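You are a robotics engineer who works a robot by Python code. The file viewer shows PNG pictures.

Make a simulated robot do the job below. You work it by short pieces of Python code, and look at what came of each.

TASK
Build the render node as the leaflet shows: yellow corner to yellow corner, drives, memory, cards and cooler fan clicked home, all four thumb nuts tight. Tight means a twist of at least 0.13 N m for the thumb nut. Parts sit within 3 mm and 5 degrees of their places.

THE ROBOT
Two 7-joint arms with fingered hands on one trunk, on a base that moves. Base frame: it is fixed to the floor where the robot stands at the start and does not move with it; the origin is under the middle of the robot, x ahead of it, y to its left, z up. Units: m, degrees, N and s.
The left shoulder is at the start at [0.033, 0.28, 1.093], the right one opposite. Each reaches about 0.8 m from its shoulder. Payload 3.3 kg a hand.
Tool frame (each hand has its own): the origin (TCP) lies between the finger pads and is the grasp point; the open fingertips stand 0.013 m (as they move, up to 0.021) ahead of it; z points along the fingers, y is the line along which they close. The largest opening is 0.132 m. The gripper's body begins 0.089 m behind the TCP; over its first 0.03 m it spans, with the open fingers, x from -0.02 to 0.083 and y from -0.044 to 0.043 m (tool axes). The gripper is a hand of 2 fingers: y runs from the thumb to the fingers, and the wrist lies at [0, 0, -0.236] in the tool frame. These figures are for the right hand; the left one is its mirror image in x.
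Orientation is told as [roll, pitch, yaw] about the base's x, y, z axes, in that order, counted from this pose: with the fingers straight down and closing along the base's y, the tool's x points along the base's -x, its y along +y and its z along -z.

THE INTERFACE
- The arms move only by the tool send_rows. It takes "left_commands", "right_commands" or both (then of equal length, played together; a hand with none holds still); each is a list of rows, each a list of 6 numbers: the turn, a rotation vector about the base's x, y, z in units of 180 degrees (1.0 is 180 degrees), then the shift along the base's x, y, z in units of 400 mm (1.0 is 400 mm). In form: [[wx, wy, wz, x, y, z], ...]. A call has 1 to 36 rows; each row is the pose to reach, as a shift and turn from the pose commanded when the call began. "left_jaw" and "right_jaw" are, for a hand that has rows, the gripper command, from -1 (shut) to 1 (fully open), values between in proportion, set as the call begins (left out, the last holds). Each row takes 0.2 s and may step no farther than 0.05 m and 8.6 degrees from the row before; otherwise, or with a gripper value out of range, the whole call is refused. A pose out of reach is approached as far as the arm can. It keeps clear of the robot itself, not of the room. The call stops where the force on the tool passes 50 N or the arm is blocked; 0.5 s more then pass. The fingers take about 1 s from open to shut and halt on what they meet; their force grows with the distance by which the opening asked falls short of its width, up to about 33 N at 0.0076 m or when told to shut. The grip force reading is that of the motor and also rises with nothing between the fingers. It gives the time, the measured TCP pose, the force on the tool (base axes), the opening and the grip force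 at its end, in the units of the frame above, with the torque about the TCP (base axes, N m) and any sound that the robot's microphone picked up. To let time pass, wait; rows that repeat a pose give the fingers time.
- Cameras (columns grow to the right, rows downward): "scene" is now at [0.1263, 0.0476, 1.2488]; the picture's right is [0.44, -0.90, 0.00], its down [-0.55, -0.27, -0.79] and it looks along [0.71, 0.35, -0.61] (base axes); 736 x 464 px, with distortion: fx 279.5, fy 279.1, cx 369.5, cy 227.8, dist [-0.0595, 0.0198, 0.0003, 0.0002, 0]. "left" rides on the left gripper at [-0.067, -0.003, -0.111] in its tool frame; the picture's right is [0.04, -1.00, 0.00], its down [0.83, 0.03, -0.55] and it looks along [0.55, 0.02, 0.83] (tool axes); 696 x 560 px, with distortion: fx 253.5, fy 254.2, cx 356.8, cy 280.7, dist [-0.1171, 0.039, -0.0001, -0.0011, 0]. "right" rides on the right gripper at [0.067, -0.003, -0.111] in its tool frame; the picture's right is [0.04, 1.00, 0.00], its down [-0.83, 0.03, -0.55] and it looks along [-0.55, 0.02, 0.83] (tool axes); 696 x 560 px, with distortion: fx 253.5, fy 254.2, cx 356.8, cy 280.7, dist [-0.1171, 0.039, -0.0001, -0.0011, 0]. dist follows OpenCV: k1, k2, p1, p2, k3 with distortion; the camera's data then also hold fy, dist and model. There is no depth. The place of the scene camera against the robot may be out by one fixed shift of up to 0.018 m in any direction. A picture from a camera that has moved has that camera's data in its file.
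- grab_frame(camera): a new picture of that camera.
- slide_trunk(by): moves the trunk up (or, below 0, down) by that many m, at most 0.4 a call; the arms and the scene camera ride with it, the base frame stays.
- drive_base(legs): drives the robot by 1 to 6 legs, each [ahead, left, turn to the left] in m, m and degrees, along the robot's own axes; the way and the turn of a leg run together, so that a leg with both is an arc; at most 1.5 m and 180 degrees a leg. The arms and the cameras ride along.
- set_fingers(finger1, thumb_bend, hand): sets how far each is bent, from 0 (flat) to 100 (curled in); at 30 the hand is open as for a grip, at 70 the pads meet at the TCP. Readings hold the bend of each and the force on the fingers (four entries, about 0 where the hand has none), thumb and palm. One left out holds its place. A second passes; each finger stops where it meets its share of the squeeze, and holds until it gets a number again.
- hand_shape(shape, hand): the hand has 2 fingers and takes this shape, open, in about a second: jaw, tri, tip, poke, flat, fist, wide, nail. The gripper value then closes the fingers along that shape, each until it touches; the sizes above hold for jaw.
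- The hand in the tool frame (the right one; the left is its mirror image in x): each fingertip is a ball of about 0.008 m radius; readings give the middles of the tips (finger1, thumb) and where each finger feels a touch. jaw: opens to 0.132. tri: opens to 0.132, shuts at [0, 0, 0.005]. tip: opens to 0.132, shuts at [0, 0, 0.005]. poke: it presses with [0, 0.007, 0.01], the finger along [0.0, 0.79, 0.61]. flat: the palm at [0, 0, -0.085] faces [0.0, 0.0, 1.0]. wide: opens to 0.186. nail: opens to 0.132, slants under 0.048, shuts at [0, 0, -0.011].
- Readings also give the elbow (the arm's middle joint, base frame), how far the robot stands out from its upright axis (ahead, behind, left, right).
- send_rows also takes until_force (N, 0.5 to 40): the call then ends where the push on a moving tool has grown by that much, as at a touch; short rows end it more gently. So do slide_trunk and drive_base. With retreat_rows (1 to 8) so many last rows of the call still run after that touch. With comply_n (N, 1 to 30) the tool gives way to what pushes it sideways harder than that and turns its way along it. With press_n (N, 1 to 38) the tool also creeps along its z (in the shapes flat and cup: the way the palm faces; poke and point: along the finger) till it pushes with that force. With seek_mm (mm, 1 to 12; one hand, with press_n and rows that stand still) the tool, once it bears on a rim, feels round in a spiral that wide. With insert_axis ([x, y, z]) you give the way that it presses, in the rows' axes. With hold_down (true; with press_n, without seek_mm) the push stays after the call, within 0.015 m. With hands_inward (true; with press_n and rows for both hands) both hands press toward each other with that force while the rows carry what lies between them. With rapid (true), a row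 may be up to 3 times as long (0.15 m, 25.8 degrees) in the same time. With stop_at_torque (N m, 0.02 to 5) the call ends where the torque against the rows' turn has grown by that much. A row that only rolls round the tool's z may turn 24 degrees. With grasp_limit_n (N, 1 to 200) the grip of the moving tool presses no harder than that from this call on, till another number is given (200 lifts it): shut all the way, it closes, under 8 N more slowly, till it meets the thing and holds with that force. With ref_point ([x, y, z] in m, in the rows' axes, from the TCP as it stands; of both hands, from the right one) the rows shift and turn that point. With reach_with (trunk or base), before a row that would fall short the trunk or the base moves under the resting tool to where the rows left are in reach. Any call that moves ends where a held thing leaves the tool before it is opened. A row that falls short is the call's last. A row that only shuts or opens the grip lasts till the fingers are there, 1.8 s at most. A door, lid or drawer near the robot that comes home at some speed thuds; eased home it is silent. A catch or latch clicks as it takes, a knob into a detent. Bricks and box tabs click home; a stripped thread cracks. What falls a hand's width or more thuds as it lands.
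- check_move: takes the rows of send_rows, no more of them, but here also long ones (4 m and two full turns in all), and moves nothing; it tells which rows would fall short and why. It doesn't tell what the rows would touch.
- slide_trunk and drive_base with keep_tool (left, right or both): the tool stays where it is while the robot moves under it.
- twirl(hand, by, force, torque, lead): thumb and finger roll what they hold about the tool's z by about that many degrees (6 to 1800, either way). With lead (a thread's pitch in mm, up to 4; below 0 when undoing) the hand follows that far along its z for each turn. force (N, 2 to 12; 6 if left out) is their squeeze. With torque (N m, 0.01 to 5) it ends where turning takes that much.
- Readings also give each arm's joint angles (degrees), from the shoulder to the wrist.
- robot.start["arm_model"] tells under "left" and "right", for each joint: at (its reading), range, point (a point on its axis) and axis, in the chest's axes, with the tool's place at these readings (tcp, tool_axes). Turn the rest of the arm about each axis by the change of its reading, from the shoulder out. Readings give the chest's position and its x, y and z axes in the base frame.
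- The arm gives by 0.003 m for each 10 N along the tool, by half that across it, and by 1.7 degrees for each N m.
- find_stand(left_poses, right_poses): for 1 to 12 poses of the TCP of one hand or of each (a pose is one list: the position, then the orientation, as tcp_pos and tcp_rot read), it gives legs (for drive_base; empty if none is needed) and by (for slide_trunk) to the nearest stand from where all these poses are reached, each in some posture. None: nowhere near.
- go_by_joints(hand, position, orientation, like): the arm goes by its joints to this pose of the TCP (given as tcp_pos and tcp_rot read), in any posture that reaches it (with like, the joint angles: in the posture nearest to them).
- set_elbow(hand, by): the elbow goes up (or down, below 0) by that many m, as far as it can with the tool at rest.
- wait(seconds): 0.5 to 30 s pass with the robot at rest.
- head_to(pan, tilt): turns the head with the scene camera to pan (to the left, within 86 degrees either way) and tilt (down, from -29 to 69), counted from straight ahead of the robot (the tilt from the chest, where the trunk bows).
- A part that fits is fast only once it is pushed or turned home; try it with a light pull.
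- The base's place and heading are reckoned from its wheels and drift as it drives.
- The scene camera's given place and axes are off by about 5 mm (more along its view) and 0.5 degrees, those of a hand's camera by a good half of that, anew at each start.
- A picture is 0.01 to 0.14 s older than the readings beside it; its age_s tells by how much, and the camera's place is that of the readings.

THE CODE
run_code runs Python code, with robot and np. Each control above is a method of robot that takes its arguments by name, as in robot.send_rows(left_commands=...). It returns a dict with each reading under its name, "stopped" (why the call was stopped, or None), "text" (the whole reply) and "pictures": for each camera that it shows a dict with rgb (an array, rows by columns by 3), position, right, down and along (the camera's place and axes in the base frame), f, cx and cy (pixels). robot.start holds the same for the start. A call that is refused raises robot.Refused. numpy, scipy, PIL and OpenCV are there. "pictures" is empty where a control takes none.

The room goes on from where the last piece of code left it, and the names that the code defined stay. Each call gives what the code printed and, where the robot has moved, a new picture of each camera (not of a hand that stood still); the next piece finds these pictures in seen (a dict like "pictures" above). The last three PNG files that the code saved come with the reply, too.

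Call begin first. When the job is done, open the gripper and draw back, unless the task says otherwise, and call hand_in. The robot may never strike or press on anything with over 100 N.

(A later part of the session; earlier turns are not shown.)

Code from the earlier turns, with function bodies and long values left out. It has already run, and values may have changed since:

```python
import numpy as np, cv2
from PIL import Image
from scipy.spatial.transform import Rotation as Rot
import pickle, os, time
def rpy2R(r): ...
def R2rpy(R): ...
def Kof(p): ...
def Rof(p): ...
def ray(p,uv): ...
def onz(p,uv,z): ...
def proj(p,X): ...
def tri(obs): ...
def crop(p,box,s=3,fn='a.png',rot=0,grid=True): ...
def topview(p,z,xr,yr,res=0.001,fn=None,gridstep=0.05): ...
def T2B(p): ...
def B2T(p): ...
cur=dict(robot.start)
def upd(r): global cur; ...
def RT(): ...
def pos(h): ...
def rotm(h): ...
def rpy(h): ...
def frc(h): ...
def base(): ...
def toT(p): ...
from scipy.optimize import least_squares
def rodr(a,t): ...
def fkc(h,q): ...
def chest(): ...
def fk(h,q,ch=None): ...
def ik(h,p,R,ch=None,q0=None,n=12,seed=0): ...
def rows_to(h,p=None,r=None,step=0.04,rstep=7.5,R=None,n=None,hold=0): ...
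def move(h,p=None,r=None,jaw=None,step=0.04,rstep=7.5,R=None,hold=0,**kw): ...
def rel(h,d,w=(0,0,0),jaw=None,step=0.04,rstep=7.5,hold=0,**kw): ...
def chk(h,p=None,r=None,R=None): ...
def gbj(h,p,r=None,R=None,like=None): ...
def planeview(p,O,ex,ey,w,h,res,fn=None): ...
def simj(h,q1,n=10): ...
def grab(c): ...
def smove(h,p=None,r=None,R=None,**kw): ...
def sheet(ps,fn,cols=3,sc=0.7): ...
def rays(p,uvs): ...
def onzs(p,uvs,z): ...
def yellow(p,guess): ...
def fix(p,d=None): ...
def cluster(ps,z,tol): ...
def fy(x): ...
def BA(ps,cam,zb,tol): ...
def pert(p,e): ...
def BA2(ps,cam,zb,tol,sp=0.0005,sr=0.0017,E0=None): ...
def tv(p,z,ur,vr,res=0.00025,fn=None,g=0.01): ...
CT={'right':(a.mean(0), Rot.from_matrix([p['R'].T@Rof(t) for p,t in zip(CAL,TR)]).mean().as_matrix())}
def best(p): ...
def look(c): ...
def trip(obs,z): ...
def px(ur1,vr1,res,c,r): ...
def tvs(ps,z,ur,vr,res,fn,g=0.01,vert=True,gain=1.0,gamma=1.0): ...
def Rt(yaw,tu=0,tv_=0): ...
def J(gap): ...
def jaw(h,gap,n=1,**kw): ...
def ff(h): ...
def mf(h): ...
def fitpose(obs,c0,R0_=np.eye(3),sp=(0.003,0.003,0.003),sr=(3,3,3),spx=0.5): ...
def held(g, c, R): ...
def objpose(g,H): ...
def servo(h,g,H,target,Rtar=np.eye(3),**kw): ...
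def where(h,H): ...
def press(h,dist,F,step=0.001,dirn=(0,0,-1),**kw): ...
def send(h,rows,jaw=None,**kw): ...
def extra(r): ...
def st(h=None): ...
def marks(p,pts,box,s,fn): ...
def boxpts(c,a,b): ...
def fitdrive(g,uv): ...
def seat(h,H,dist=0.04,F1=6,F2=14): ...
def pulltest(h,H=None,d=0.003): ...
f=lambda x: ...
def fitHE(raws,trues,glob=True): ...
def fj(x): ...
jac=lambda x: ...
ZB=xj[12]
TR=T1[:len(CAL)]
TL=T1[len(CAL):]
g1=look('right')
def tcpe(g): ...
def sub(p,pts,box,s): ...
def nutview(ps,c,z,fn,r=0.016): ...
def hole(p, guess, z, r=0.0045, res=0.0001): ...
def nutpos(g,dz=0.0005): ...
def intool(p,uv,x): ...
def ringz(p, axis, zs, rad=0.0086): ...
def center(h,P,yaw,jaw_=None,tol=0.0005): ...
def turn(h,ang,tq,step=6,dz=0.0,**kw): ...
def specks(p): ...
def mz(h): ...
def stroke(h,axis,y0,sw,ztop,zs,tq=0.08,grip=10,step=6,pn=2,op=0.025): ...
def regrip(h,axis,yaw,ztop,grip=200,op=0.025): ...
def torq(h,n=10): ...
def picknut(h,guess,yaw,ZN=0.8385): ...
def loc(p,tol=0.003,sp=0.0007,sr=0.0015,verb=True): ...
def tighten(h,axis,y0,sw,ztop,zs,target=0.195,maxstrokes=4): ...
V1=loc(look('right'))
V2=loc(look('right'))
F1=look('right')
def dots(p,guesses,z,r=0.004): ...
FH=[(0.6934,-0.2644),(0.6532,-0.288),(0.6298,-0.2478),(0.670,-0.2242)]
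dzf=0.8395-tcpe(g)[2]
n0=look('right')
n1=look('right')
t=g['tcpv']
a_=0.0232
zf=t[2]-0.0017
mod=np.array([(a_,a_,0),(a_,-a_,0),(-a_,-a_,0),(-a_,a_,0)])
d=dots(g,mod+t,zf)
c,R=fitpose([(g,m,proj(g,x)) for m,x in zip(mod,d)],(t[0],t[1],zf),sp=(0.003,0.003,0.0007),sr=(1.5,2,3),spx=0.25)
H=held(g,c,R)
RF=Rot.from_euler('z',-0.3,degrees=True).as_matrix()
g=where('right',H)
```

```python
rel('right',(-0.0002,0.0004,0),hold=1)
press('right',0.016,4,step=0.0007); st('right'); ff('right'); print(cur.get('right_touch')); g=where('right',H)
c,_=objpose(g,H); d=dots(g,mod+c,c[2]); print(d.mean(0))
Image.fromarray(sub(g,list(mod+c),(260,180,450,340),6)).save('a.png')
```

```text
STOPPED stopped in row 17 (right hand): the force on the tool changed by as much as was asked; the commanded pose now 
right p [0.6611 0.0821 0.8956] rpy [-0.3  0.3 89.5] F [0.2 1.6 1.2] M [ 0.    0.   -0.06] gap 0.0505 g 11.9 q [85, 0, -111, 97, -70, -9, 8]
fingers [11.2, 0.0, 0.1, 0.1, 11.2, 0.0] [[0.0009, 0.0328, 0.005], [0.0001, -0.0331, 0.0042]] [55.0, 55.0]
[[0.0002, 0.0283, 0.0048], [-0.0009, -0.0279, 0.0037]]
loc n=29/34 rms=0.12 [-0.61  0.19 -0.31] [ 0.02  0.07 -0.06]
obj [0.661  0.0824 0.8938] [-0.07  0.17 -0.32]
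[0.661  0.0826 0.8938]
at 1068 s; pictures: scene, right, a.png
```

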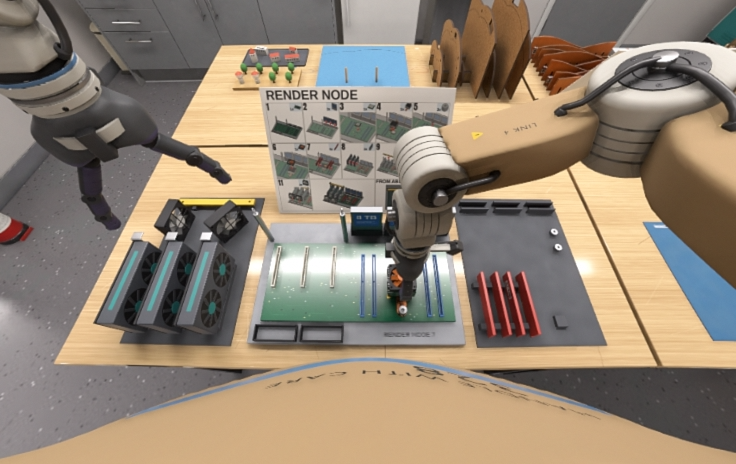

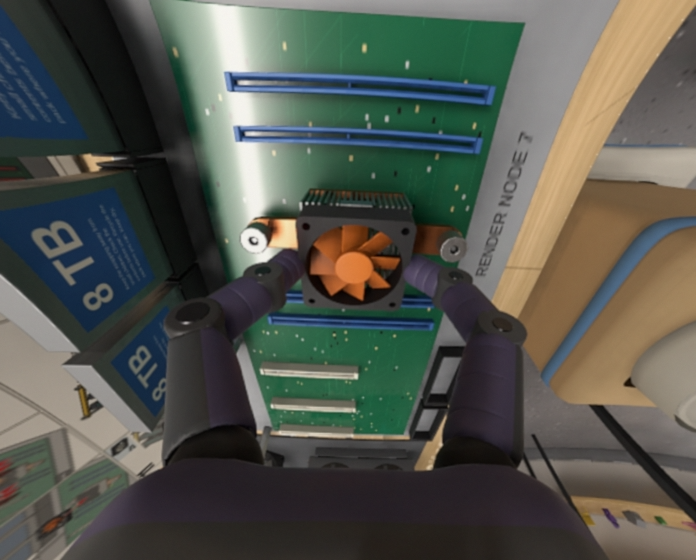

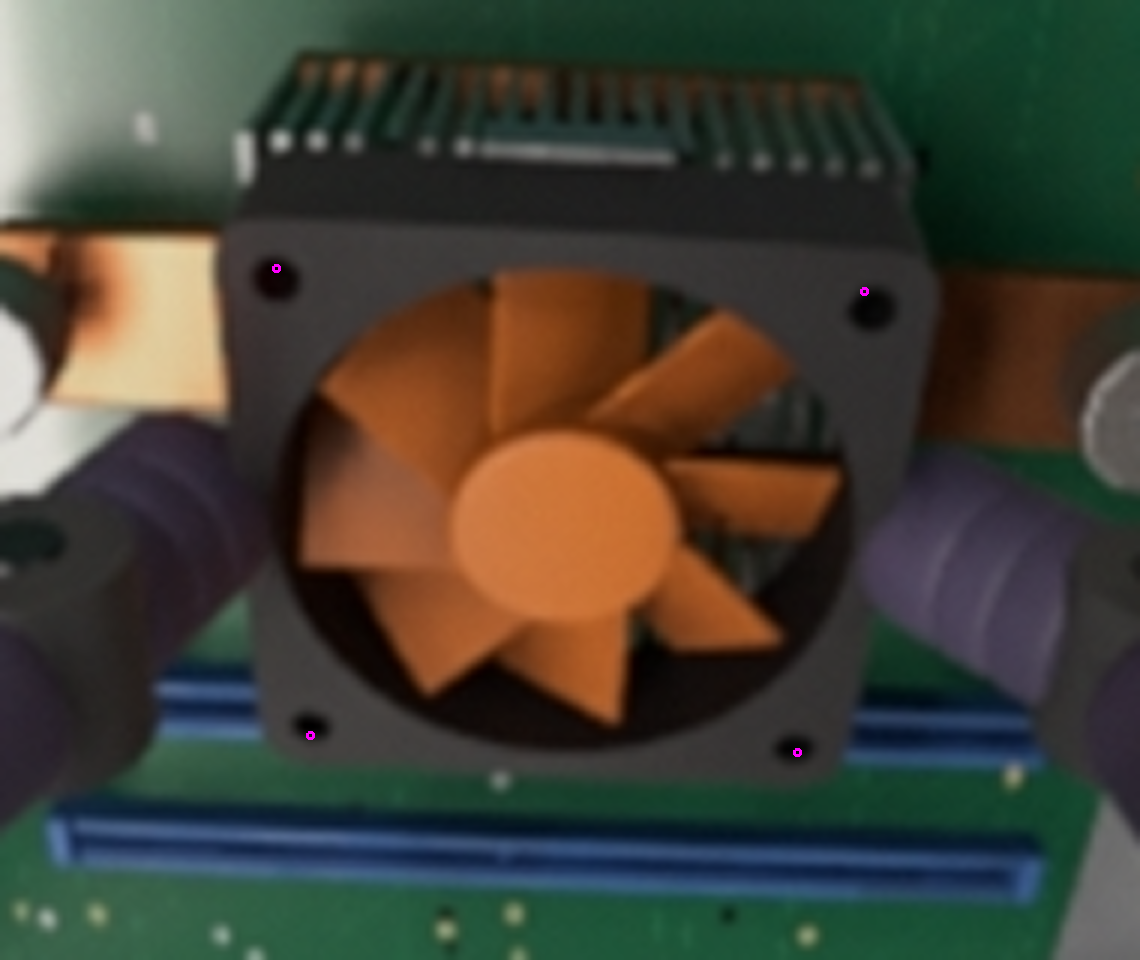

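```python
c2,R2=fitpose([(g,m,proj(g,x)) for m,x in zip(mod,d)],c,sp=(0.003,0.003,0.003),sr=(8,8,3),spx=0.15)
print([ (c2+R2@np.array([0,s_*0.028,0])).round(4) for s_ in (-1,1)])
print('fin top',trip([(V1,px(.705,.125,.00015,106,126)),(V2,px(.705,.125,.00015,722-600,107))],0.885),trip([(V1,px(.705,.125,.00015,471,497)),(V2,px(.705,.125,.00015,1098-600,481))],0.885))
print('clip back',trip([(V1,px(.705,.125,.00015,286,100)),(V2,px(.705,.125,.00015,903-600,98))],0.885))
print('clip right',trip([(V1,px(.705,.125,.00015,477,300)),(V2,px(.705,.125,.00015,1088-600,293))],0.885))
print(mf('right'))
```

```text
fit c [0.661  0.0827 0.8942] rot [-4.09  0.12 -0.61] res px [ 0.  0. -0. -0. -0.  0. -0. -0.]
[array([0.6607, 0.0548, 0.8962]), array([0.6613, 0.1107, 0.8922])]
fin top (array([0.6898, 0.1104, 0.8793]), [0.2, 0.2]) (array([0.6319, 0.0529, 0.8779]), [0.5, 0.5])
clip back (array([0.6914, 0.0817, 0.8818]), [0.7, 0.7])
clip right (array([0.6612, 0.0529, 0.8821]), [0.2, 0.2])
[ 0.324   0.2207 -0.3   ]
at 1068 s; pictures: none, as the robot has not moved
```

```python
r_=press('right',0.008,9,step=0.0006); st('right'); ff('right'); g=where('right',H)
c,_=objpose(g,H); d=dots(g,mod+c,c[2])
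c2,R2=fitpose([(g,m,proj(g,x)) for m,x in zip(mod,d)],c,sp=(0.003,0.003,0.003),sr=(8,8,3),spx=0.15)
Image.fromarray(sub(g,None,(260,180,450,340),6)).save('a.png')
```

```text
STOPPED stopped in row 11 (right hand): the force on the tool changed by as much as was asked; the commanded pose now 
  > heard: snap
right p [0.6626 0.0833 0.8944] rpy [-0.2  0.2 89.5] F [ 1.2  2.  -0.9] M [ 0.01  0.07 -0.01] gap 0.051 g 12.2 q [84, 0, -111, 97, -70, -9, 7]
fingers [10.6, 0.0, 0.0, 0.0, 12.0, 0.1] [[0.0009, 0.0328, 0.005], [0.0001, -0.0331, 0.0042]] [55.0, 54.0]
loc n=34/38 rms=0.13 [-0.34 -0.21  0.28] [ 0.01  0.03 -0.08]
obj [0.6614 0.0825 0.8921] [-0.02  0.26 -0.28]
fit c [0.6613 0.0828 0.8925] rot [ 0.14  0.36 -0.37] res px [ 0.1  0.  -0.  -0.   0.   0.  -0.1 -0. ]
at 1071 s; pictures: scene, a.png
```

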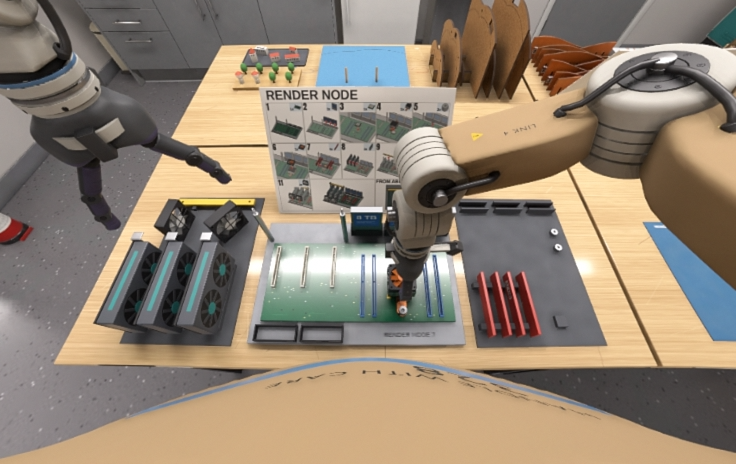

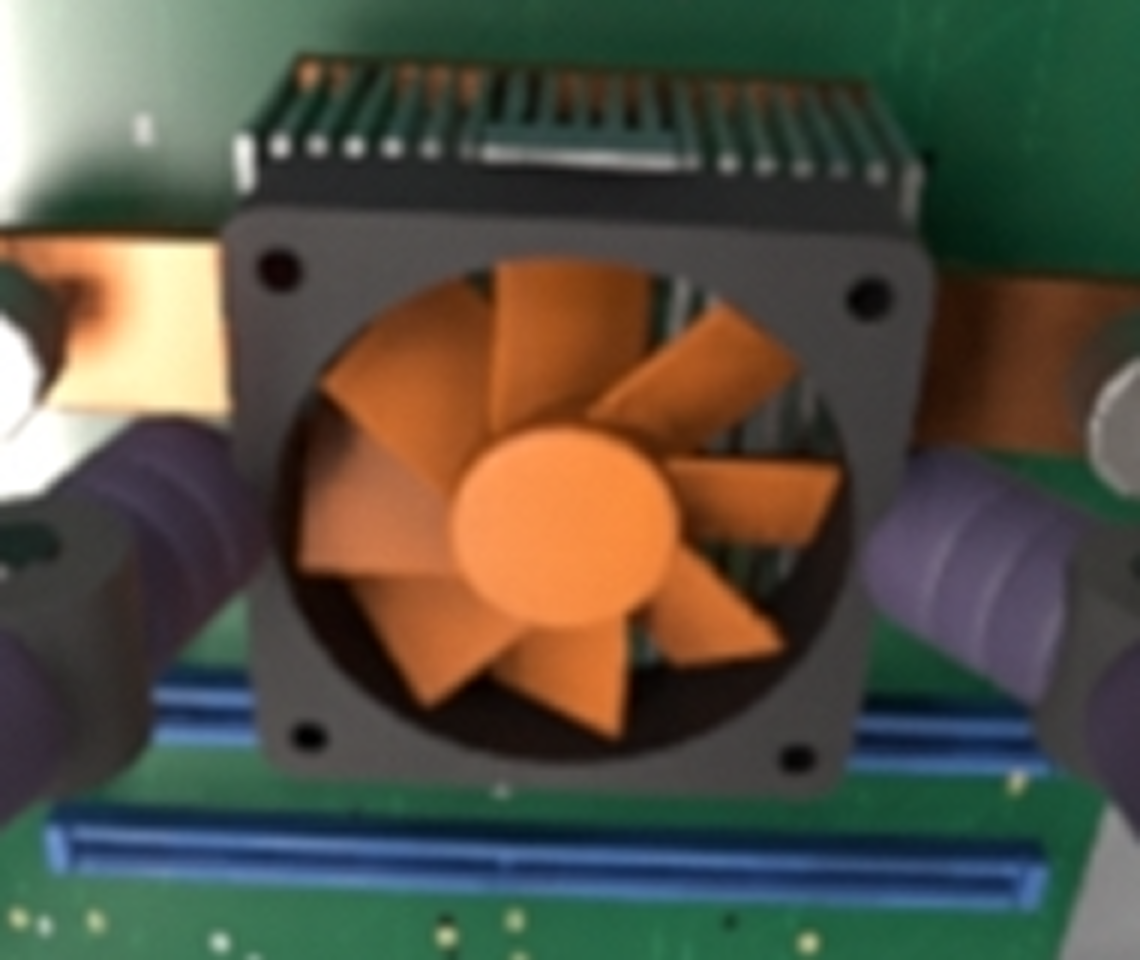

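```python
pulltest('right',H,0.0025)
jaw('right',0.072); rel('right',(0,0,0.04),step=0.012,grasp_limit_n=200)
MS=[]
for p,R in [((0.62,-0.05,0.93),Rt(90)),((0.61,-0.16,0.91),Rt(90)),((0.61,-0.2,0.91),Rt(90,25)),((0.66,-0.14,0.91),Rt(0)),((0.62,-0.14,0.91),Rt(0))]:
    try: smove('right',p,R=R,hold=1)
    except RuntimeError as e: print(p,e); continue
    st('right'); MS.append(look('right'))
sheet(MS[1:],'a.png',cols=2,sc=1)
```

```text
pull [ 1.339   3.9916 -5.18  ]
loc n=33/38 rms=0.12 [-0.04  0.11 -0.01] [ 0.03  0.03 -0.05]
obj [0.6611 0.0824 0.8926] [ 0.03  0.35 -0.29]
right p [ 0.6213 -0.051   0.9304] rpy [-0.2 -0.1 90.1] F [ 0.   0.1 -0.2] M [-0.01  0.   -0.03] gap 0.0721 g 0.0 q [92, 26, -116, 129, -69, -14, 10]
right p [ 0.6106 -0.1594  0.9101] rpy [-0.2 -0.1 90.1] F [-0.1 -0.4 -0.4] M [0.02 0.03 0.02] gap 0.0721 g 0.1 q [90, 50, -122, 130, -64, -20, -15]
right p [ 0.6105 -0.1985  0.9121] rpy [  0.4 -25.1  89.9] F [-0.   0.2  0.7] M [0.02 0.03 0.04] gap 0.0721 g 0.1 q [87, 79, -121, 115, -46, 7, -58]
right p [ 0.6593 -0.1403  0.9084] rpy [-0.1  0.  -0.1] F [-0.7 -0.1  0.3] M [0.01 0.03 0.  ] gap 0.0721 g 0.1 q [87, 44, -115, 118, -67, -15, 71]
right p [ 0.6211 -0.1414  0.9103] rpy [-0.1  0.  -0.1] F [-0.2  0.3 -0.1] M [ 0.01  0.01 -0.03] gap 0.0721 g 0.0 q [86, 47, -116, 128, -68, -20, 78]
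at 1083 s; pictures: scene, right, a.png
```

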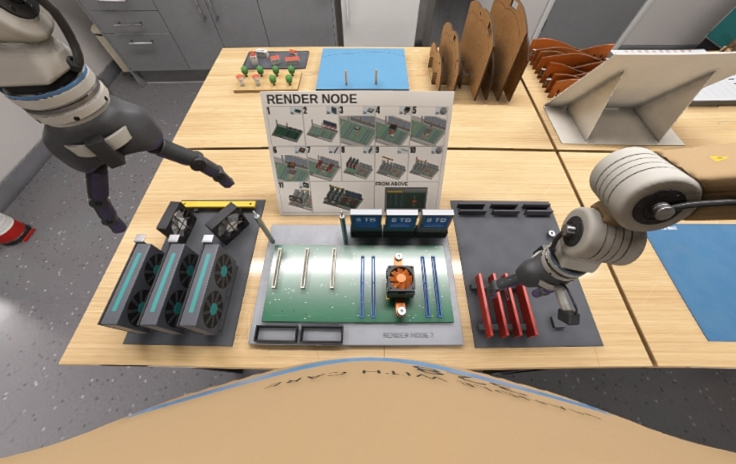

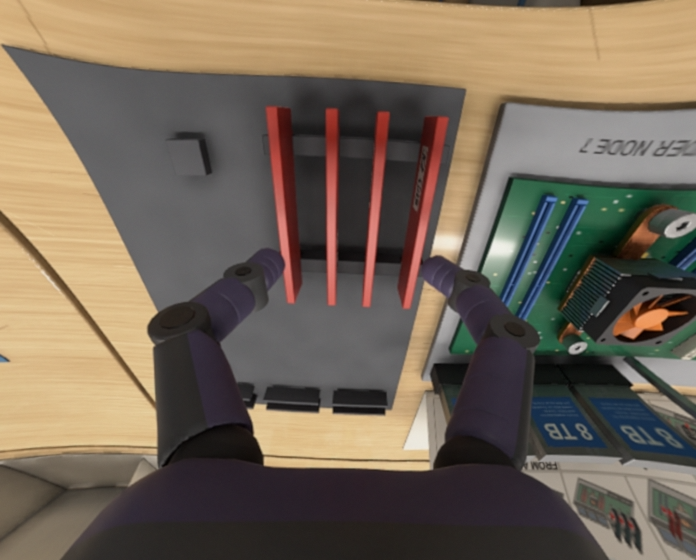

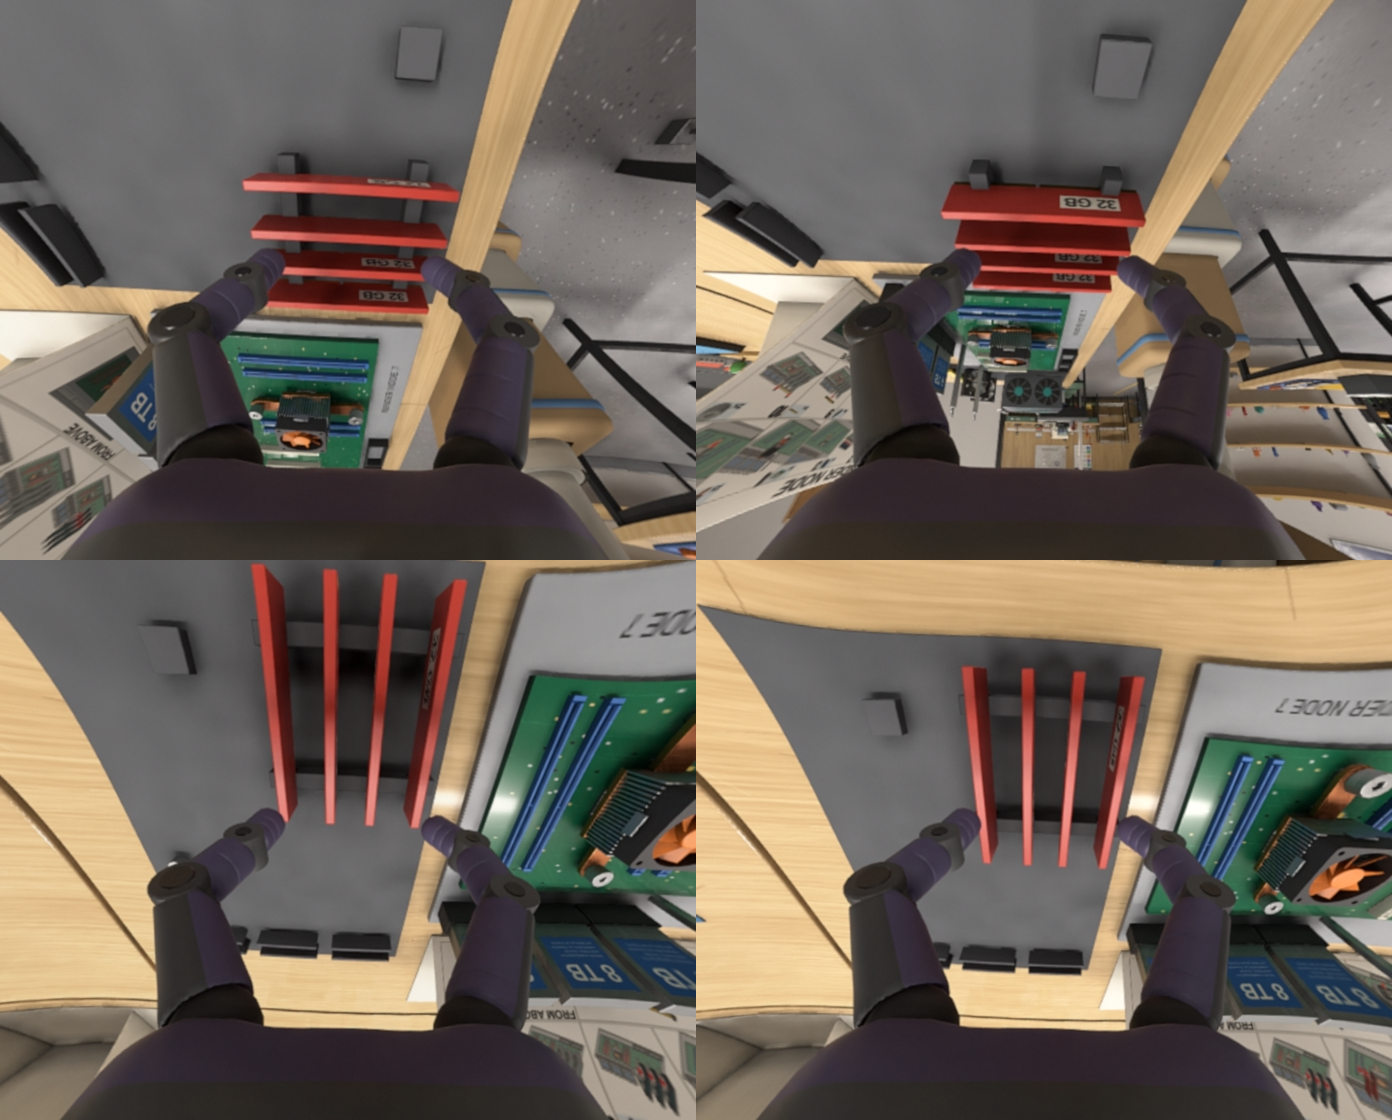

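```python
tvs([MS[1],MS[3],MS[4]],0.862,(0.53,0.70),(-0.205,-0.085),0.00027,'a.png',vert=False)
def sv(p,v,ur,zr,res,g=0.01):
    # side view on the plane v=const: u grows to the left, z up
    im=planeview(p,(ur[1],v,zr[1]),(-1,0,0),(0,0,-1),ur[1]-ur[0],zr[1]-zr[0],res)
    im=np.clip(255*(im/255.)**0.6,0,255).astype('u1')
    for x in np.arange(np.ceil(ur[0]/g),ur[1]/g)*g:
        j=int(round((ur[1]-x)/res)); cv2.line(im,(j,0),(j,8),(255,255,0),1); cv2.putText(im,'%d'%round(x*1000),(j-12,20),0,.38,(255,255,0),1)
    for z in np.arange(np.ceil(zr[0]/0.005),zr[1]/0.005)*0.005:
        i=int(round((zr[1]-z)/res)); cv2.line(im,(0,i),(8,i),(255,255,0),1); cv2.putText(im,'%d'%round(z*1000),(10,i+4),0,.38,(255,255,0),1)
    return im
Image.fromarray(np.vstack([sv(p,-0.1865,(0.53,0.70),(0.818,0.872),0.00014) for p in [MS[2],g1,F1]])).save('b.png')
tvs([TR[11],TR[8],V2],ZB+0.006,(0.58,0.745),(-0.015,0.035),0.0002,'c1.png',vert=False)
tvs([TR[11],TR[8],TL[10]],ZB+0.006,(0.58,0.745),(0.13,0.18),0.0002,'c2.png',vert=False)
Image.fromarray(np.hstack([np.array(Image.open('c2.png')),np.array(Image.open('c1.png'))])).save('c.png'); os.remove('c1.png'); os.remove('c2.png')
```

```text
at 1083 s; pictures: a.png, b.png, c.png
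```

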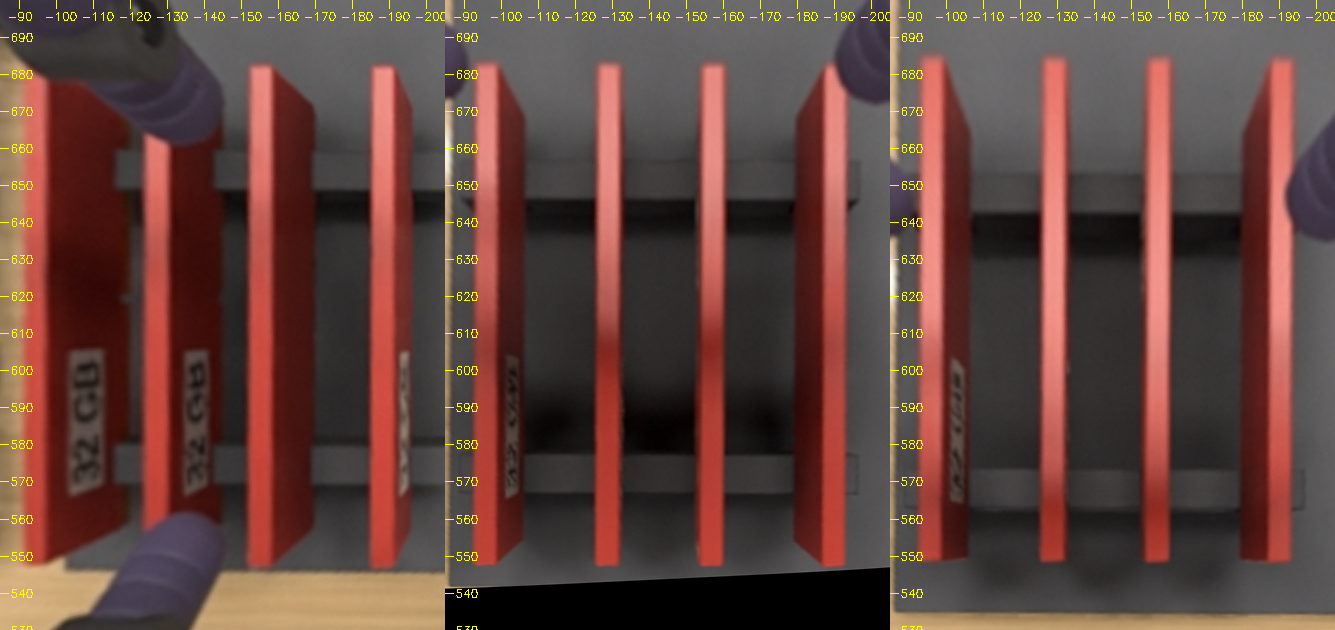

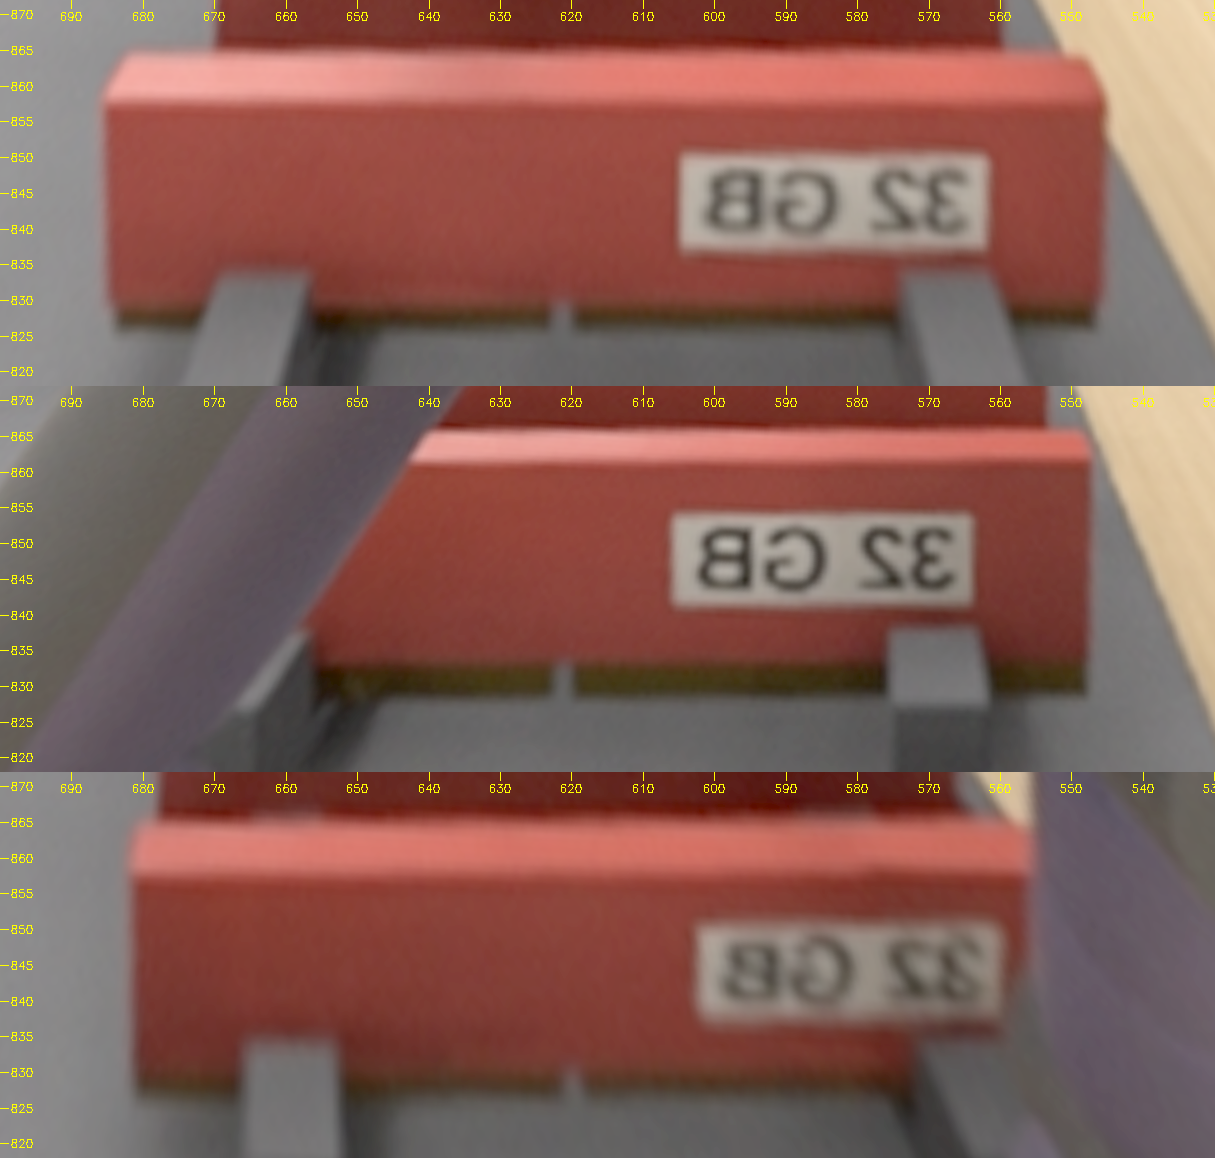

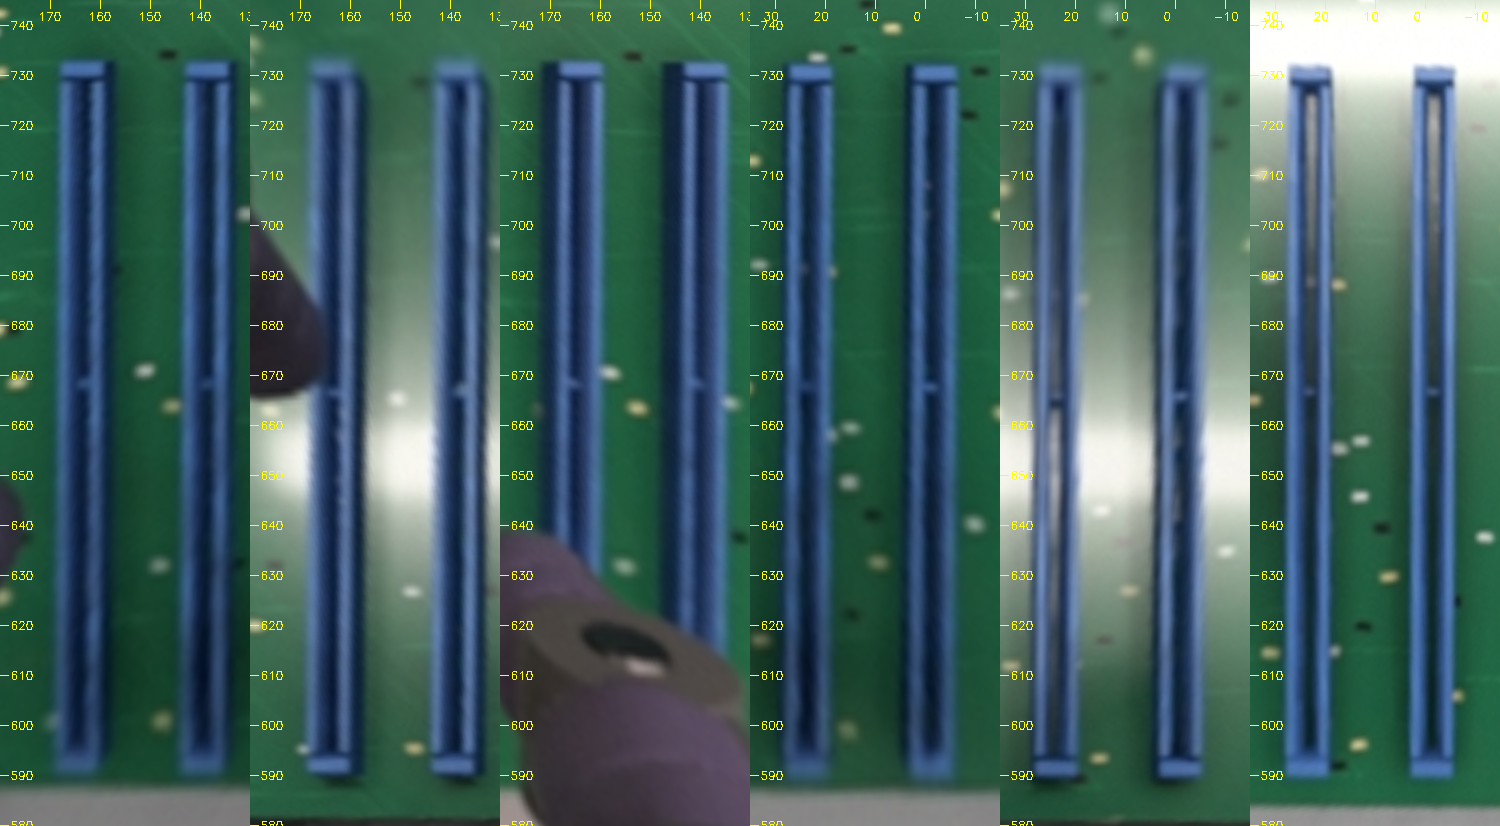

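```python
smove('right',(0.615,-0.157,0.93),R=Rt(90))
o=upd(robot.hand_shape(shape='wide',hand='right')); extra(o); st('right'); ff('right')
def JW(gap): return float(np.clip(gap/0.093-1,-1,1))
for gp in [0.125,0.133,0.15]:
    send('right',[[0]*6]*3,jaw=JW(gp)); print(gp,cur['right_finger_gap'],cur['right_fingertips'],cur['right_bend'])
for P,y in [((0.661,0.164,0.87),270),((0.661,0.164,0.87),90),((0.661,0.139,0.87),90)]:
    print(P,y,ik('right',np.array(P),Rt(y),q0=np.array([85,-8,-115,90,-65,-8,20. if y==90 else -150]))[0])
```

```text
right p [ 0.614  -0.1561  0.9295] rpy [ 0.3  0.  90.1] F [-0.1  0.3  0. ] M [0.   0.04 0.  ] gap 0.1781 g 0.0 q [92, 50, -118, 132, -68, -17, -12]
fingers [0.0, 0.0, 0.0, 0.0, 0.0, 0.0] [[-0.0005, 0.1025, -0.0119], [-0.0004, -0.099, -0.0121]] [3.0, 0.0]
0.125 0.1248 [[0.0003, 0.0704, 0.0061], [-0.0002, -0.0712, 0.0046]] [32.0, 32.0]
0.133 0.1321 [[0.0005, 0.0755, 0.006], [0.0007, -0.0752, 0.0054]] [29.0, 30.0]
0.15 0.1488 [[0.0001, 0.0824, 0.0008], [-0.0003, -0.083, -0.0015]] [22.0, 16.0]
(0.661, 0.164, 0.87) 270 (np.float64(0.0), np.float64(0.0), array([  85.,  -21., -125.,   74.,  -57.,    4., -172.]))
(0.661, 0.164, 0.87) 90 (np.float64(0.0), np.float64(5.6), array([  77.,  -17., -112.,   70.,  -69.,   -6.,   -1.]))
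(0.661, 0.139, 0.87) 90 (np.float64(0.0), np.float64(10.4), array([  79.,  -13., -114.,   78.,  -67.,   -7.,    1.]))
at 1091 s; pictures: scene, right
```

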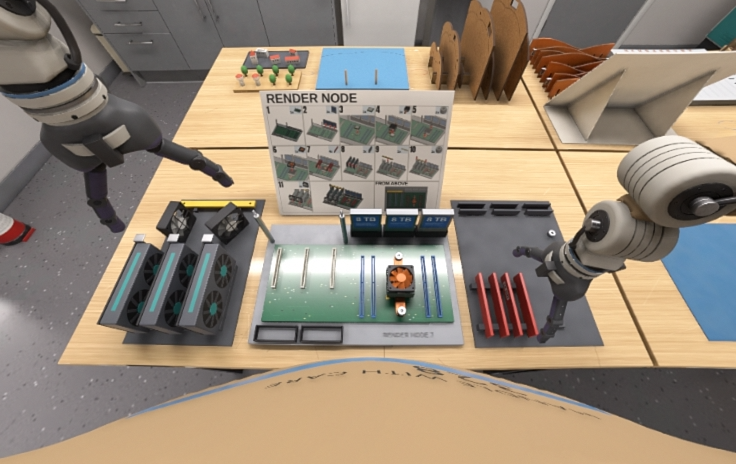

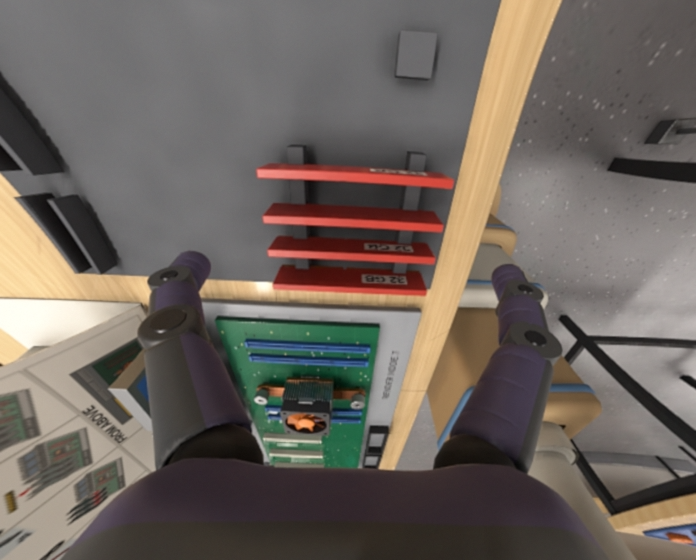

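```python
def edgefit(views,segs,c0,R0_=np.eye(3),sp=(0.003,0.003,0.003),sr=(4,4,4),search=(4,2.5,1.5),verb=True,spx=0.4):
    # segs: list of (A,B,n) in object axes, or per view a list of such
    if isinstance(views,dict): views=[views]; segs=[segs]
    c0=np.array(c0,float); x=np.zeros(6)
    pose=lambda x:(c0+x[:3],Rot.from_rotvec(x[3:]).as_matrix()@R0_)
    for S in search:
        c,R=pose(x); meas=[]
        for p,sg in zip(views,segs):
            im=cv2.GaussianBlur(np.sqrt(p['rgb'].astype('f4')/255),(0,0),0.5); P=[];N=[];Q=[];W=[];ID=[]
            for k,(A_,B_,n) in enumerate(sg):
                A_,B_=np.array(A_,float),np.array(B_,float); ts=(np.arange(n)+0.5)/n; m=A_+ts[:,None]*(B_-A_)
                uv=np.atleast_2d(proj(p,c+m@R.T)); uv2=np.atleast_2d(proj(p,c+(m+0.01*(B_-A_))@R.T)); t=uv2-uv; t/=np.linalg.norm(t,axis=1)[:,None]; nn=np.c_[-t[:,1],t[:,0]]
                off=np.arange(-S-1,S+1.01,0.25)
                prof=0
                for al in (-0.8,0,0.8):
                    g_=(uv[:,None]+off[None,:,None]*nn[:,None]+al*t[:,None]).astype('f4'); prof=prof+cv2.remap(im,g_[...,0],g_[...,1],cv2.INTER_CUBIC)/3
                gr=np.linalg.norm(prof[:,4:]-prof[:,:-4],axis=2); o2=off[2:-2]
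                for i in range(n):
                    if not(2<uv[i,0]<im.shape[1]-3 and 2<uv[i,1]<im.shape[0]-3): continue
                    gi=gr[i]; pk=[j for j in range(1,len(gi)-1) if gi[j]>=gi[j-1] and gi[j]>gi[j+1] and gi[j]>0.015]
                    if not pk: continue
                    j=max(pk,key=lambda j:gi[j]*np.exp(-0.5*(o2[j]/S)**2)); dj=0.5*(gi[j-1]-gi[j+1])/(gi[j-1]-2*gi[j]+gi[j+1])
                    P.append(m[i]);N.append(nn[i]);Q.append(uv[i]+nn[i]*(o2[j]+dj*0.25));ID.append(k)
            meas.append((p,np.array(P),np.array(N),np.array(Q),np.array(ID)))
        def f(x):
            c,R=pose(x); return np.concatenate([((np.atleast_2d(proj(p,c+P@R.T))-Q)*N).sum(1)/spx for p,P,N,Q,_ in meas]+[x[:3]/np.array(sp),x[3:]/np.radians(sr)])
        o=least_squares(f,x,x_scale=0.001,loss='soft_l1'); x=o.x
    c,R=pose(x)
    if verb:
        j=0; rs=[]
        for p,P,N,Q,ID in meas:
            r=o.fun[j:j+len(P)]*spx; j+=len(P); rs.append([round(float(np.median(r[ID==k])),2) for k in np.unique(ID)])
        print('edgefit c',c,'rot',np.degrees(Rot.from_matrix(R).as_rotvec()).round(2),'seg res',rs)
    return c,R
def overlay(p,segs,c,R,box,s,gamma=0.75):
    x0,y0,x1,y1=box; im=cv2.resize(np.clip(255*(p['rgb'][y0:y1,x0:x1]/255.)**gamma,0,255).astype('u1'),None,fx=s,fy=s,interpolation=cv2.INTER_CUBIC).copy()
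    for A_,B_,n in segs:
        A_,B_=np.array(A_,float),np.array(B_,float); m=A_+np.linspace(0,1,max(n,4))[:,None]*(B_-A_)
        for uv in np.atleast_2d(proj(p,c+m@R.T)): cv2.circle(im,(int((uv[0]-x0+.5)*s),int((uv[1]-y0+.5)*s)),2,(0,255,255),-1)
    return im
SL,STH,SH=0.0667,0.0032,0.029
def topsegs(a,b,na=14,nb=2,z=0): return [((-a*.9,-b,z),(a*.9,-b,z),na),((-a*.9,b,z),(a*.9,b,z),na),((-a,-b*.6,z),(-a,b*.6,z),nb),((a,-b*.6,z),(a,b*.6,z),nb)]
smove('right',(0.615,-0.0965,0.925),R=Rt(90),jaw=JW(0.15)); smove('right',(0.615,-0.0965,0.895),R=Rt(90),step=0.015,hold=1); g=look('right')
RK=[]
for v in [-0.0962,-0.129,-0.1568,-0.190]:
    RK.append(edgefit([MS[3],MS[4],g],[topsegs(SL,STH)]*3,(0.615,v,0.8635),sr=(0.1,1,1),search=(3,2,1.5)))
Image.fromarray(overlay(g,topsegs(SL,STH),*RK[0],(190,130,520,300),4)).save('a.png')
```

```text
edgefit c [ 0.615  -0.0968  0.8648] rot [-0.02  0.28 -0.16] seg res [[0.3, -0.15, 0.04, 0.52], [-0.02, -0.51, -0.63, -0.88], [0.09, 0.06, 0.05, 0.56]]
edgefit c [ 0.6152 -0.1292  0.8649] rot [-0.01  1.16 -0.03] seg res [[0.1, 0.14, 0.08, 0.01], [0.23, -0.29, -0.26, -1.14], [0.06, -0.08, 0.05, 0.39]]
edgefit c [ 0.615  -0.1569  0.8646] rot [ 0.    1.09 -0.3 ] seg res [[0.32, -0.25, -0.02, 0.12], [0.09, -0.38, -0.26, -1.55], [0.22, -0.27, 0.31, 0.19]]
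edgefit c [ 0.6145 -0.1897  0.8639] rot [ 0.03  0.45 -0.34] seg res [[0.68, 0.11, 0.28, -0.23], [0.34, -0.32, -1.19, -1.67], [0.05, -0.68, 1.21, -0.08]]
at 1093 s; pictures: scene, right, a.png
```

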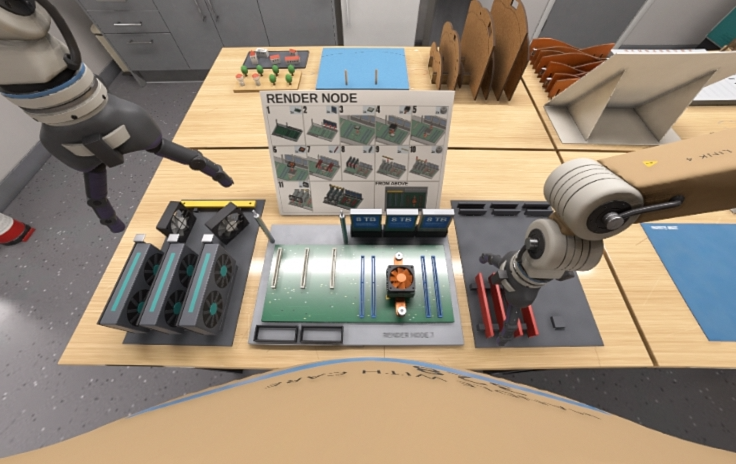

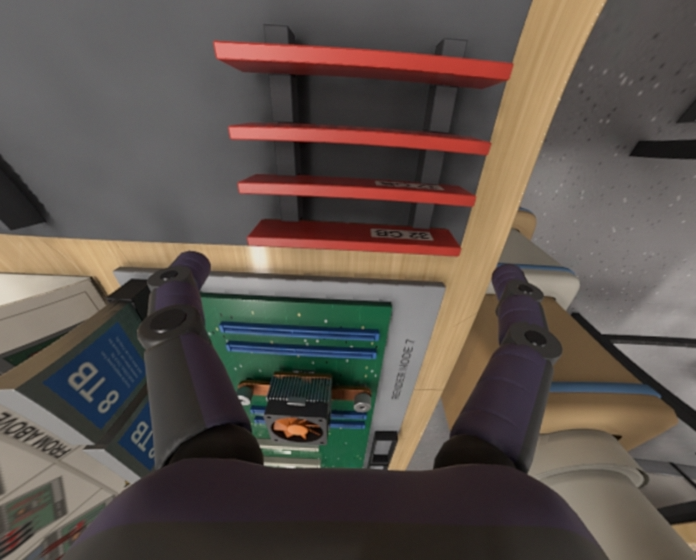

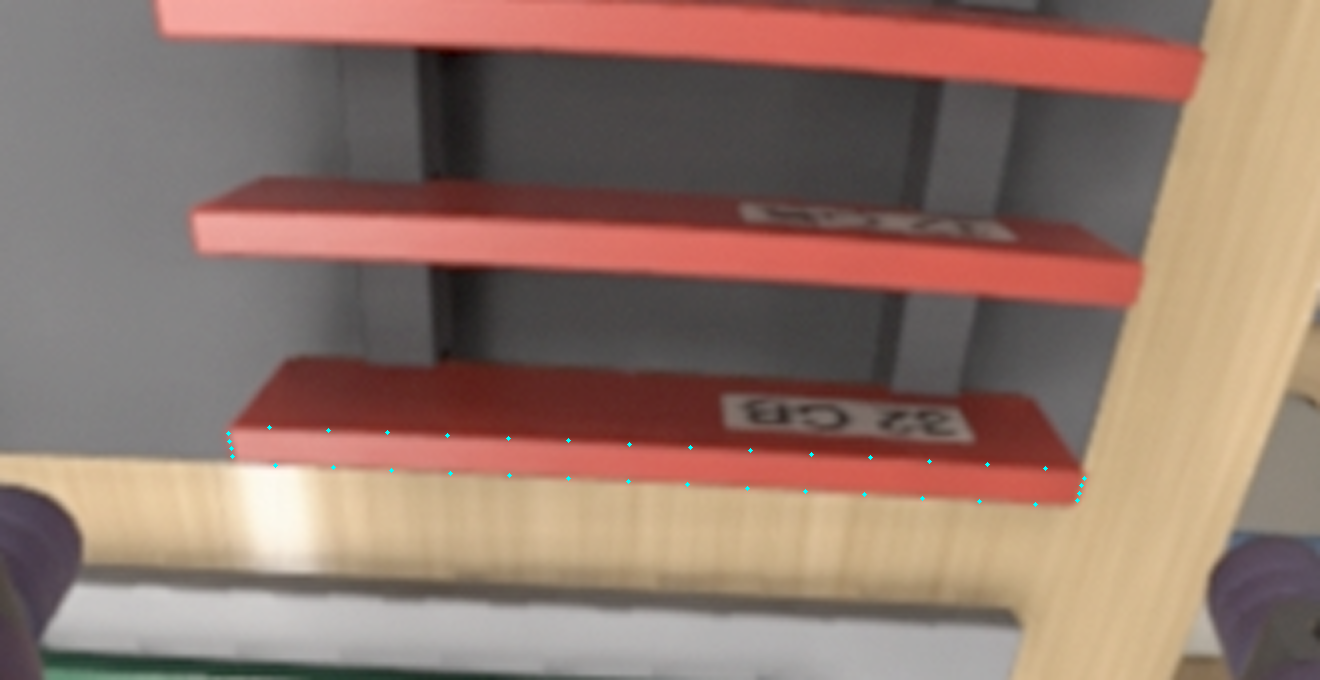

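```python
def sticksegs(side=-1,full=True):
    # origin: middle of the top face; side: sign of v on which the camera is
    b=STH*side
    s=[((-SL*.8,b,0),(SL*.8,b,0),14),((-SL*.8,-b,0),(SL*.8,-b,0),14),((-SL,-STH*.6,0),(-SL,STH*.6,0),2),((SL,-STH*.6,0),(SL,STH*.6,0),2)]
    if full: s+=[((-SL*.55,b,-SH),(SL*.55,b,-SH),12),((-SL,b,-0.016),(-SL,b,-SH+0.002),4),((SL,b,-0.016),(SL,b,-SH+0.002),4)]
    return s
def pickstick(v,yaw):
    side=-1 if yaw==90 else 1
    g=look('right'); c,R=edgefit(g,sticksegs(side,False),(0.615,v,0.8645),sp=(0.003,0.003,0.0003),sr=(0.1,0.3,1))
    rel('right',np.r_[c[:2],0.872]-tcpe(g),step=0.01,hold=2); g=look('right')
    c,R=edgefit(g,sticksegs(side),c,sp=(0.003,0.003,0.0005),sr=(4,0.5,1)); tgt=c+R@[0,0,-0.008]; print('target',tgt,'tcp',tcpe(g))
    dy=np.degrees(Rot.from_matrix(R).as_rotvec())[2]+yaw-R2rpy(Rof(g)@CT['right'][1].T)[2]; dy=(dy+180)%360-180
    rel('right',np.r_[tgt[:2],0.8615]-tcpe(g),(0,0,dy),step=0.005,hold=2); g=look('right')
    c,R=edgefit(g,sticksegs(side),c,R,sp=(0.003,0.003,0.0005),sr=(4,0.5,1)); tgt=c+R@[0,0,-0.008]; e=tgt-tcpe(g); print('err',(e*1000).round(1),dy)
    return g,c,R,e
g,c,R,e=pickstick(-0.0968,90); st('right')
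Image.fromarray(overlay(g,sticksegs(-1),c,R,(150,200,560,340),3)).save('a.png')
```

```text
edgefit c [ 0.6147 -0.0965  0.8645] rot [ 0.    0.   -0.13] seg res [[-0.01, 0.05, 0.0, -0.0]]
edgefit c [ 0.615  -0.0958  0.863 ] rot [-2.36 -0.16 -0.23] seg res [[0.12, -0.2, 0.98, -0.76, -0.15, 0.5, -0.28]]
target [ 0.615  -0.0961  0.855 ] tcp [ 0.6148 -0.0965  0.8719]
edgefit c [ 0.6153 -0.0951  0.863 ] rot [-2.8  -0.1  -0.17] seg res [[0.12, -0.16, 1.5, -1.3, -0.15, 0.38, -0.37]]
err [ 0.   0.4 -7. ] -0.2977094340305939
right p [ 0.6158 -0.0955  0.8634] rpy [ 0.   0.  89.6] F [0.7 0.3 0.1] M [0.01 0.02 0.01] gap 0.1488 g 0.0 q [80, 35, -120, 120, -61, -25, -8]
at 1095 s; pictures: scene, right, a.png
```

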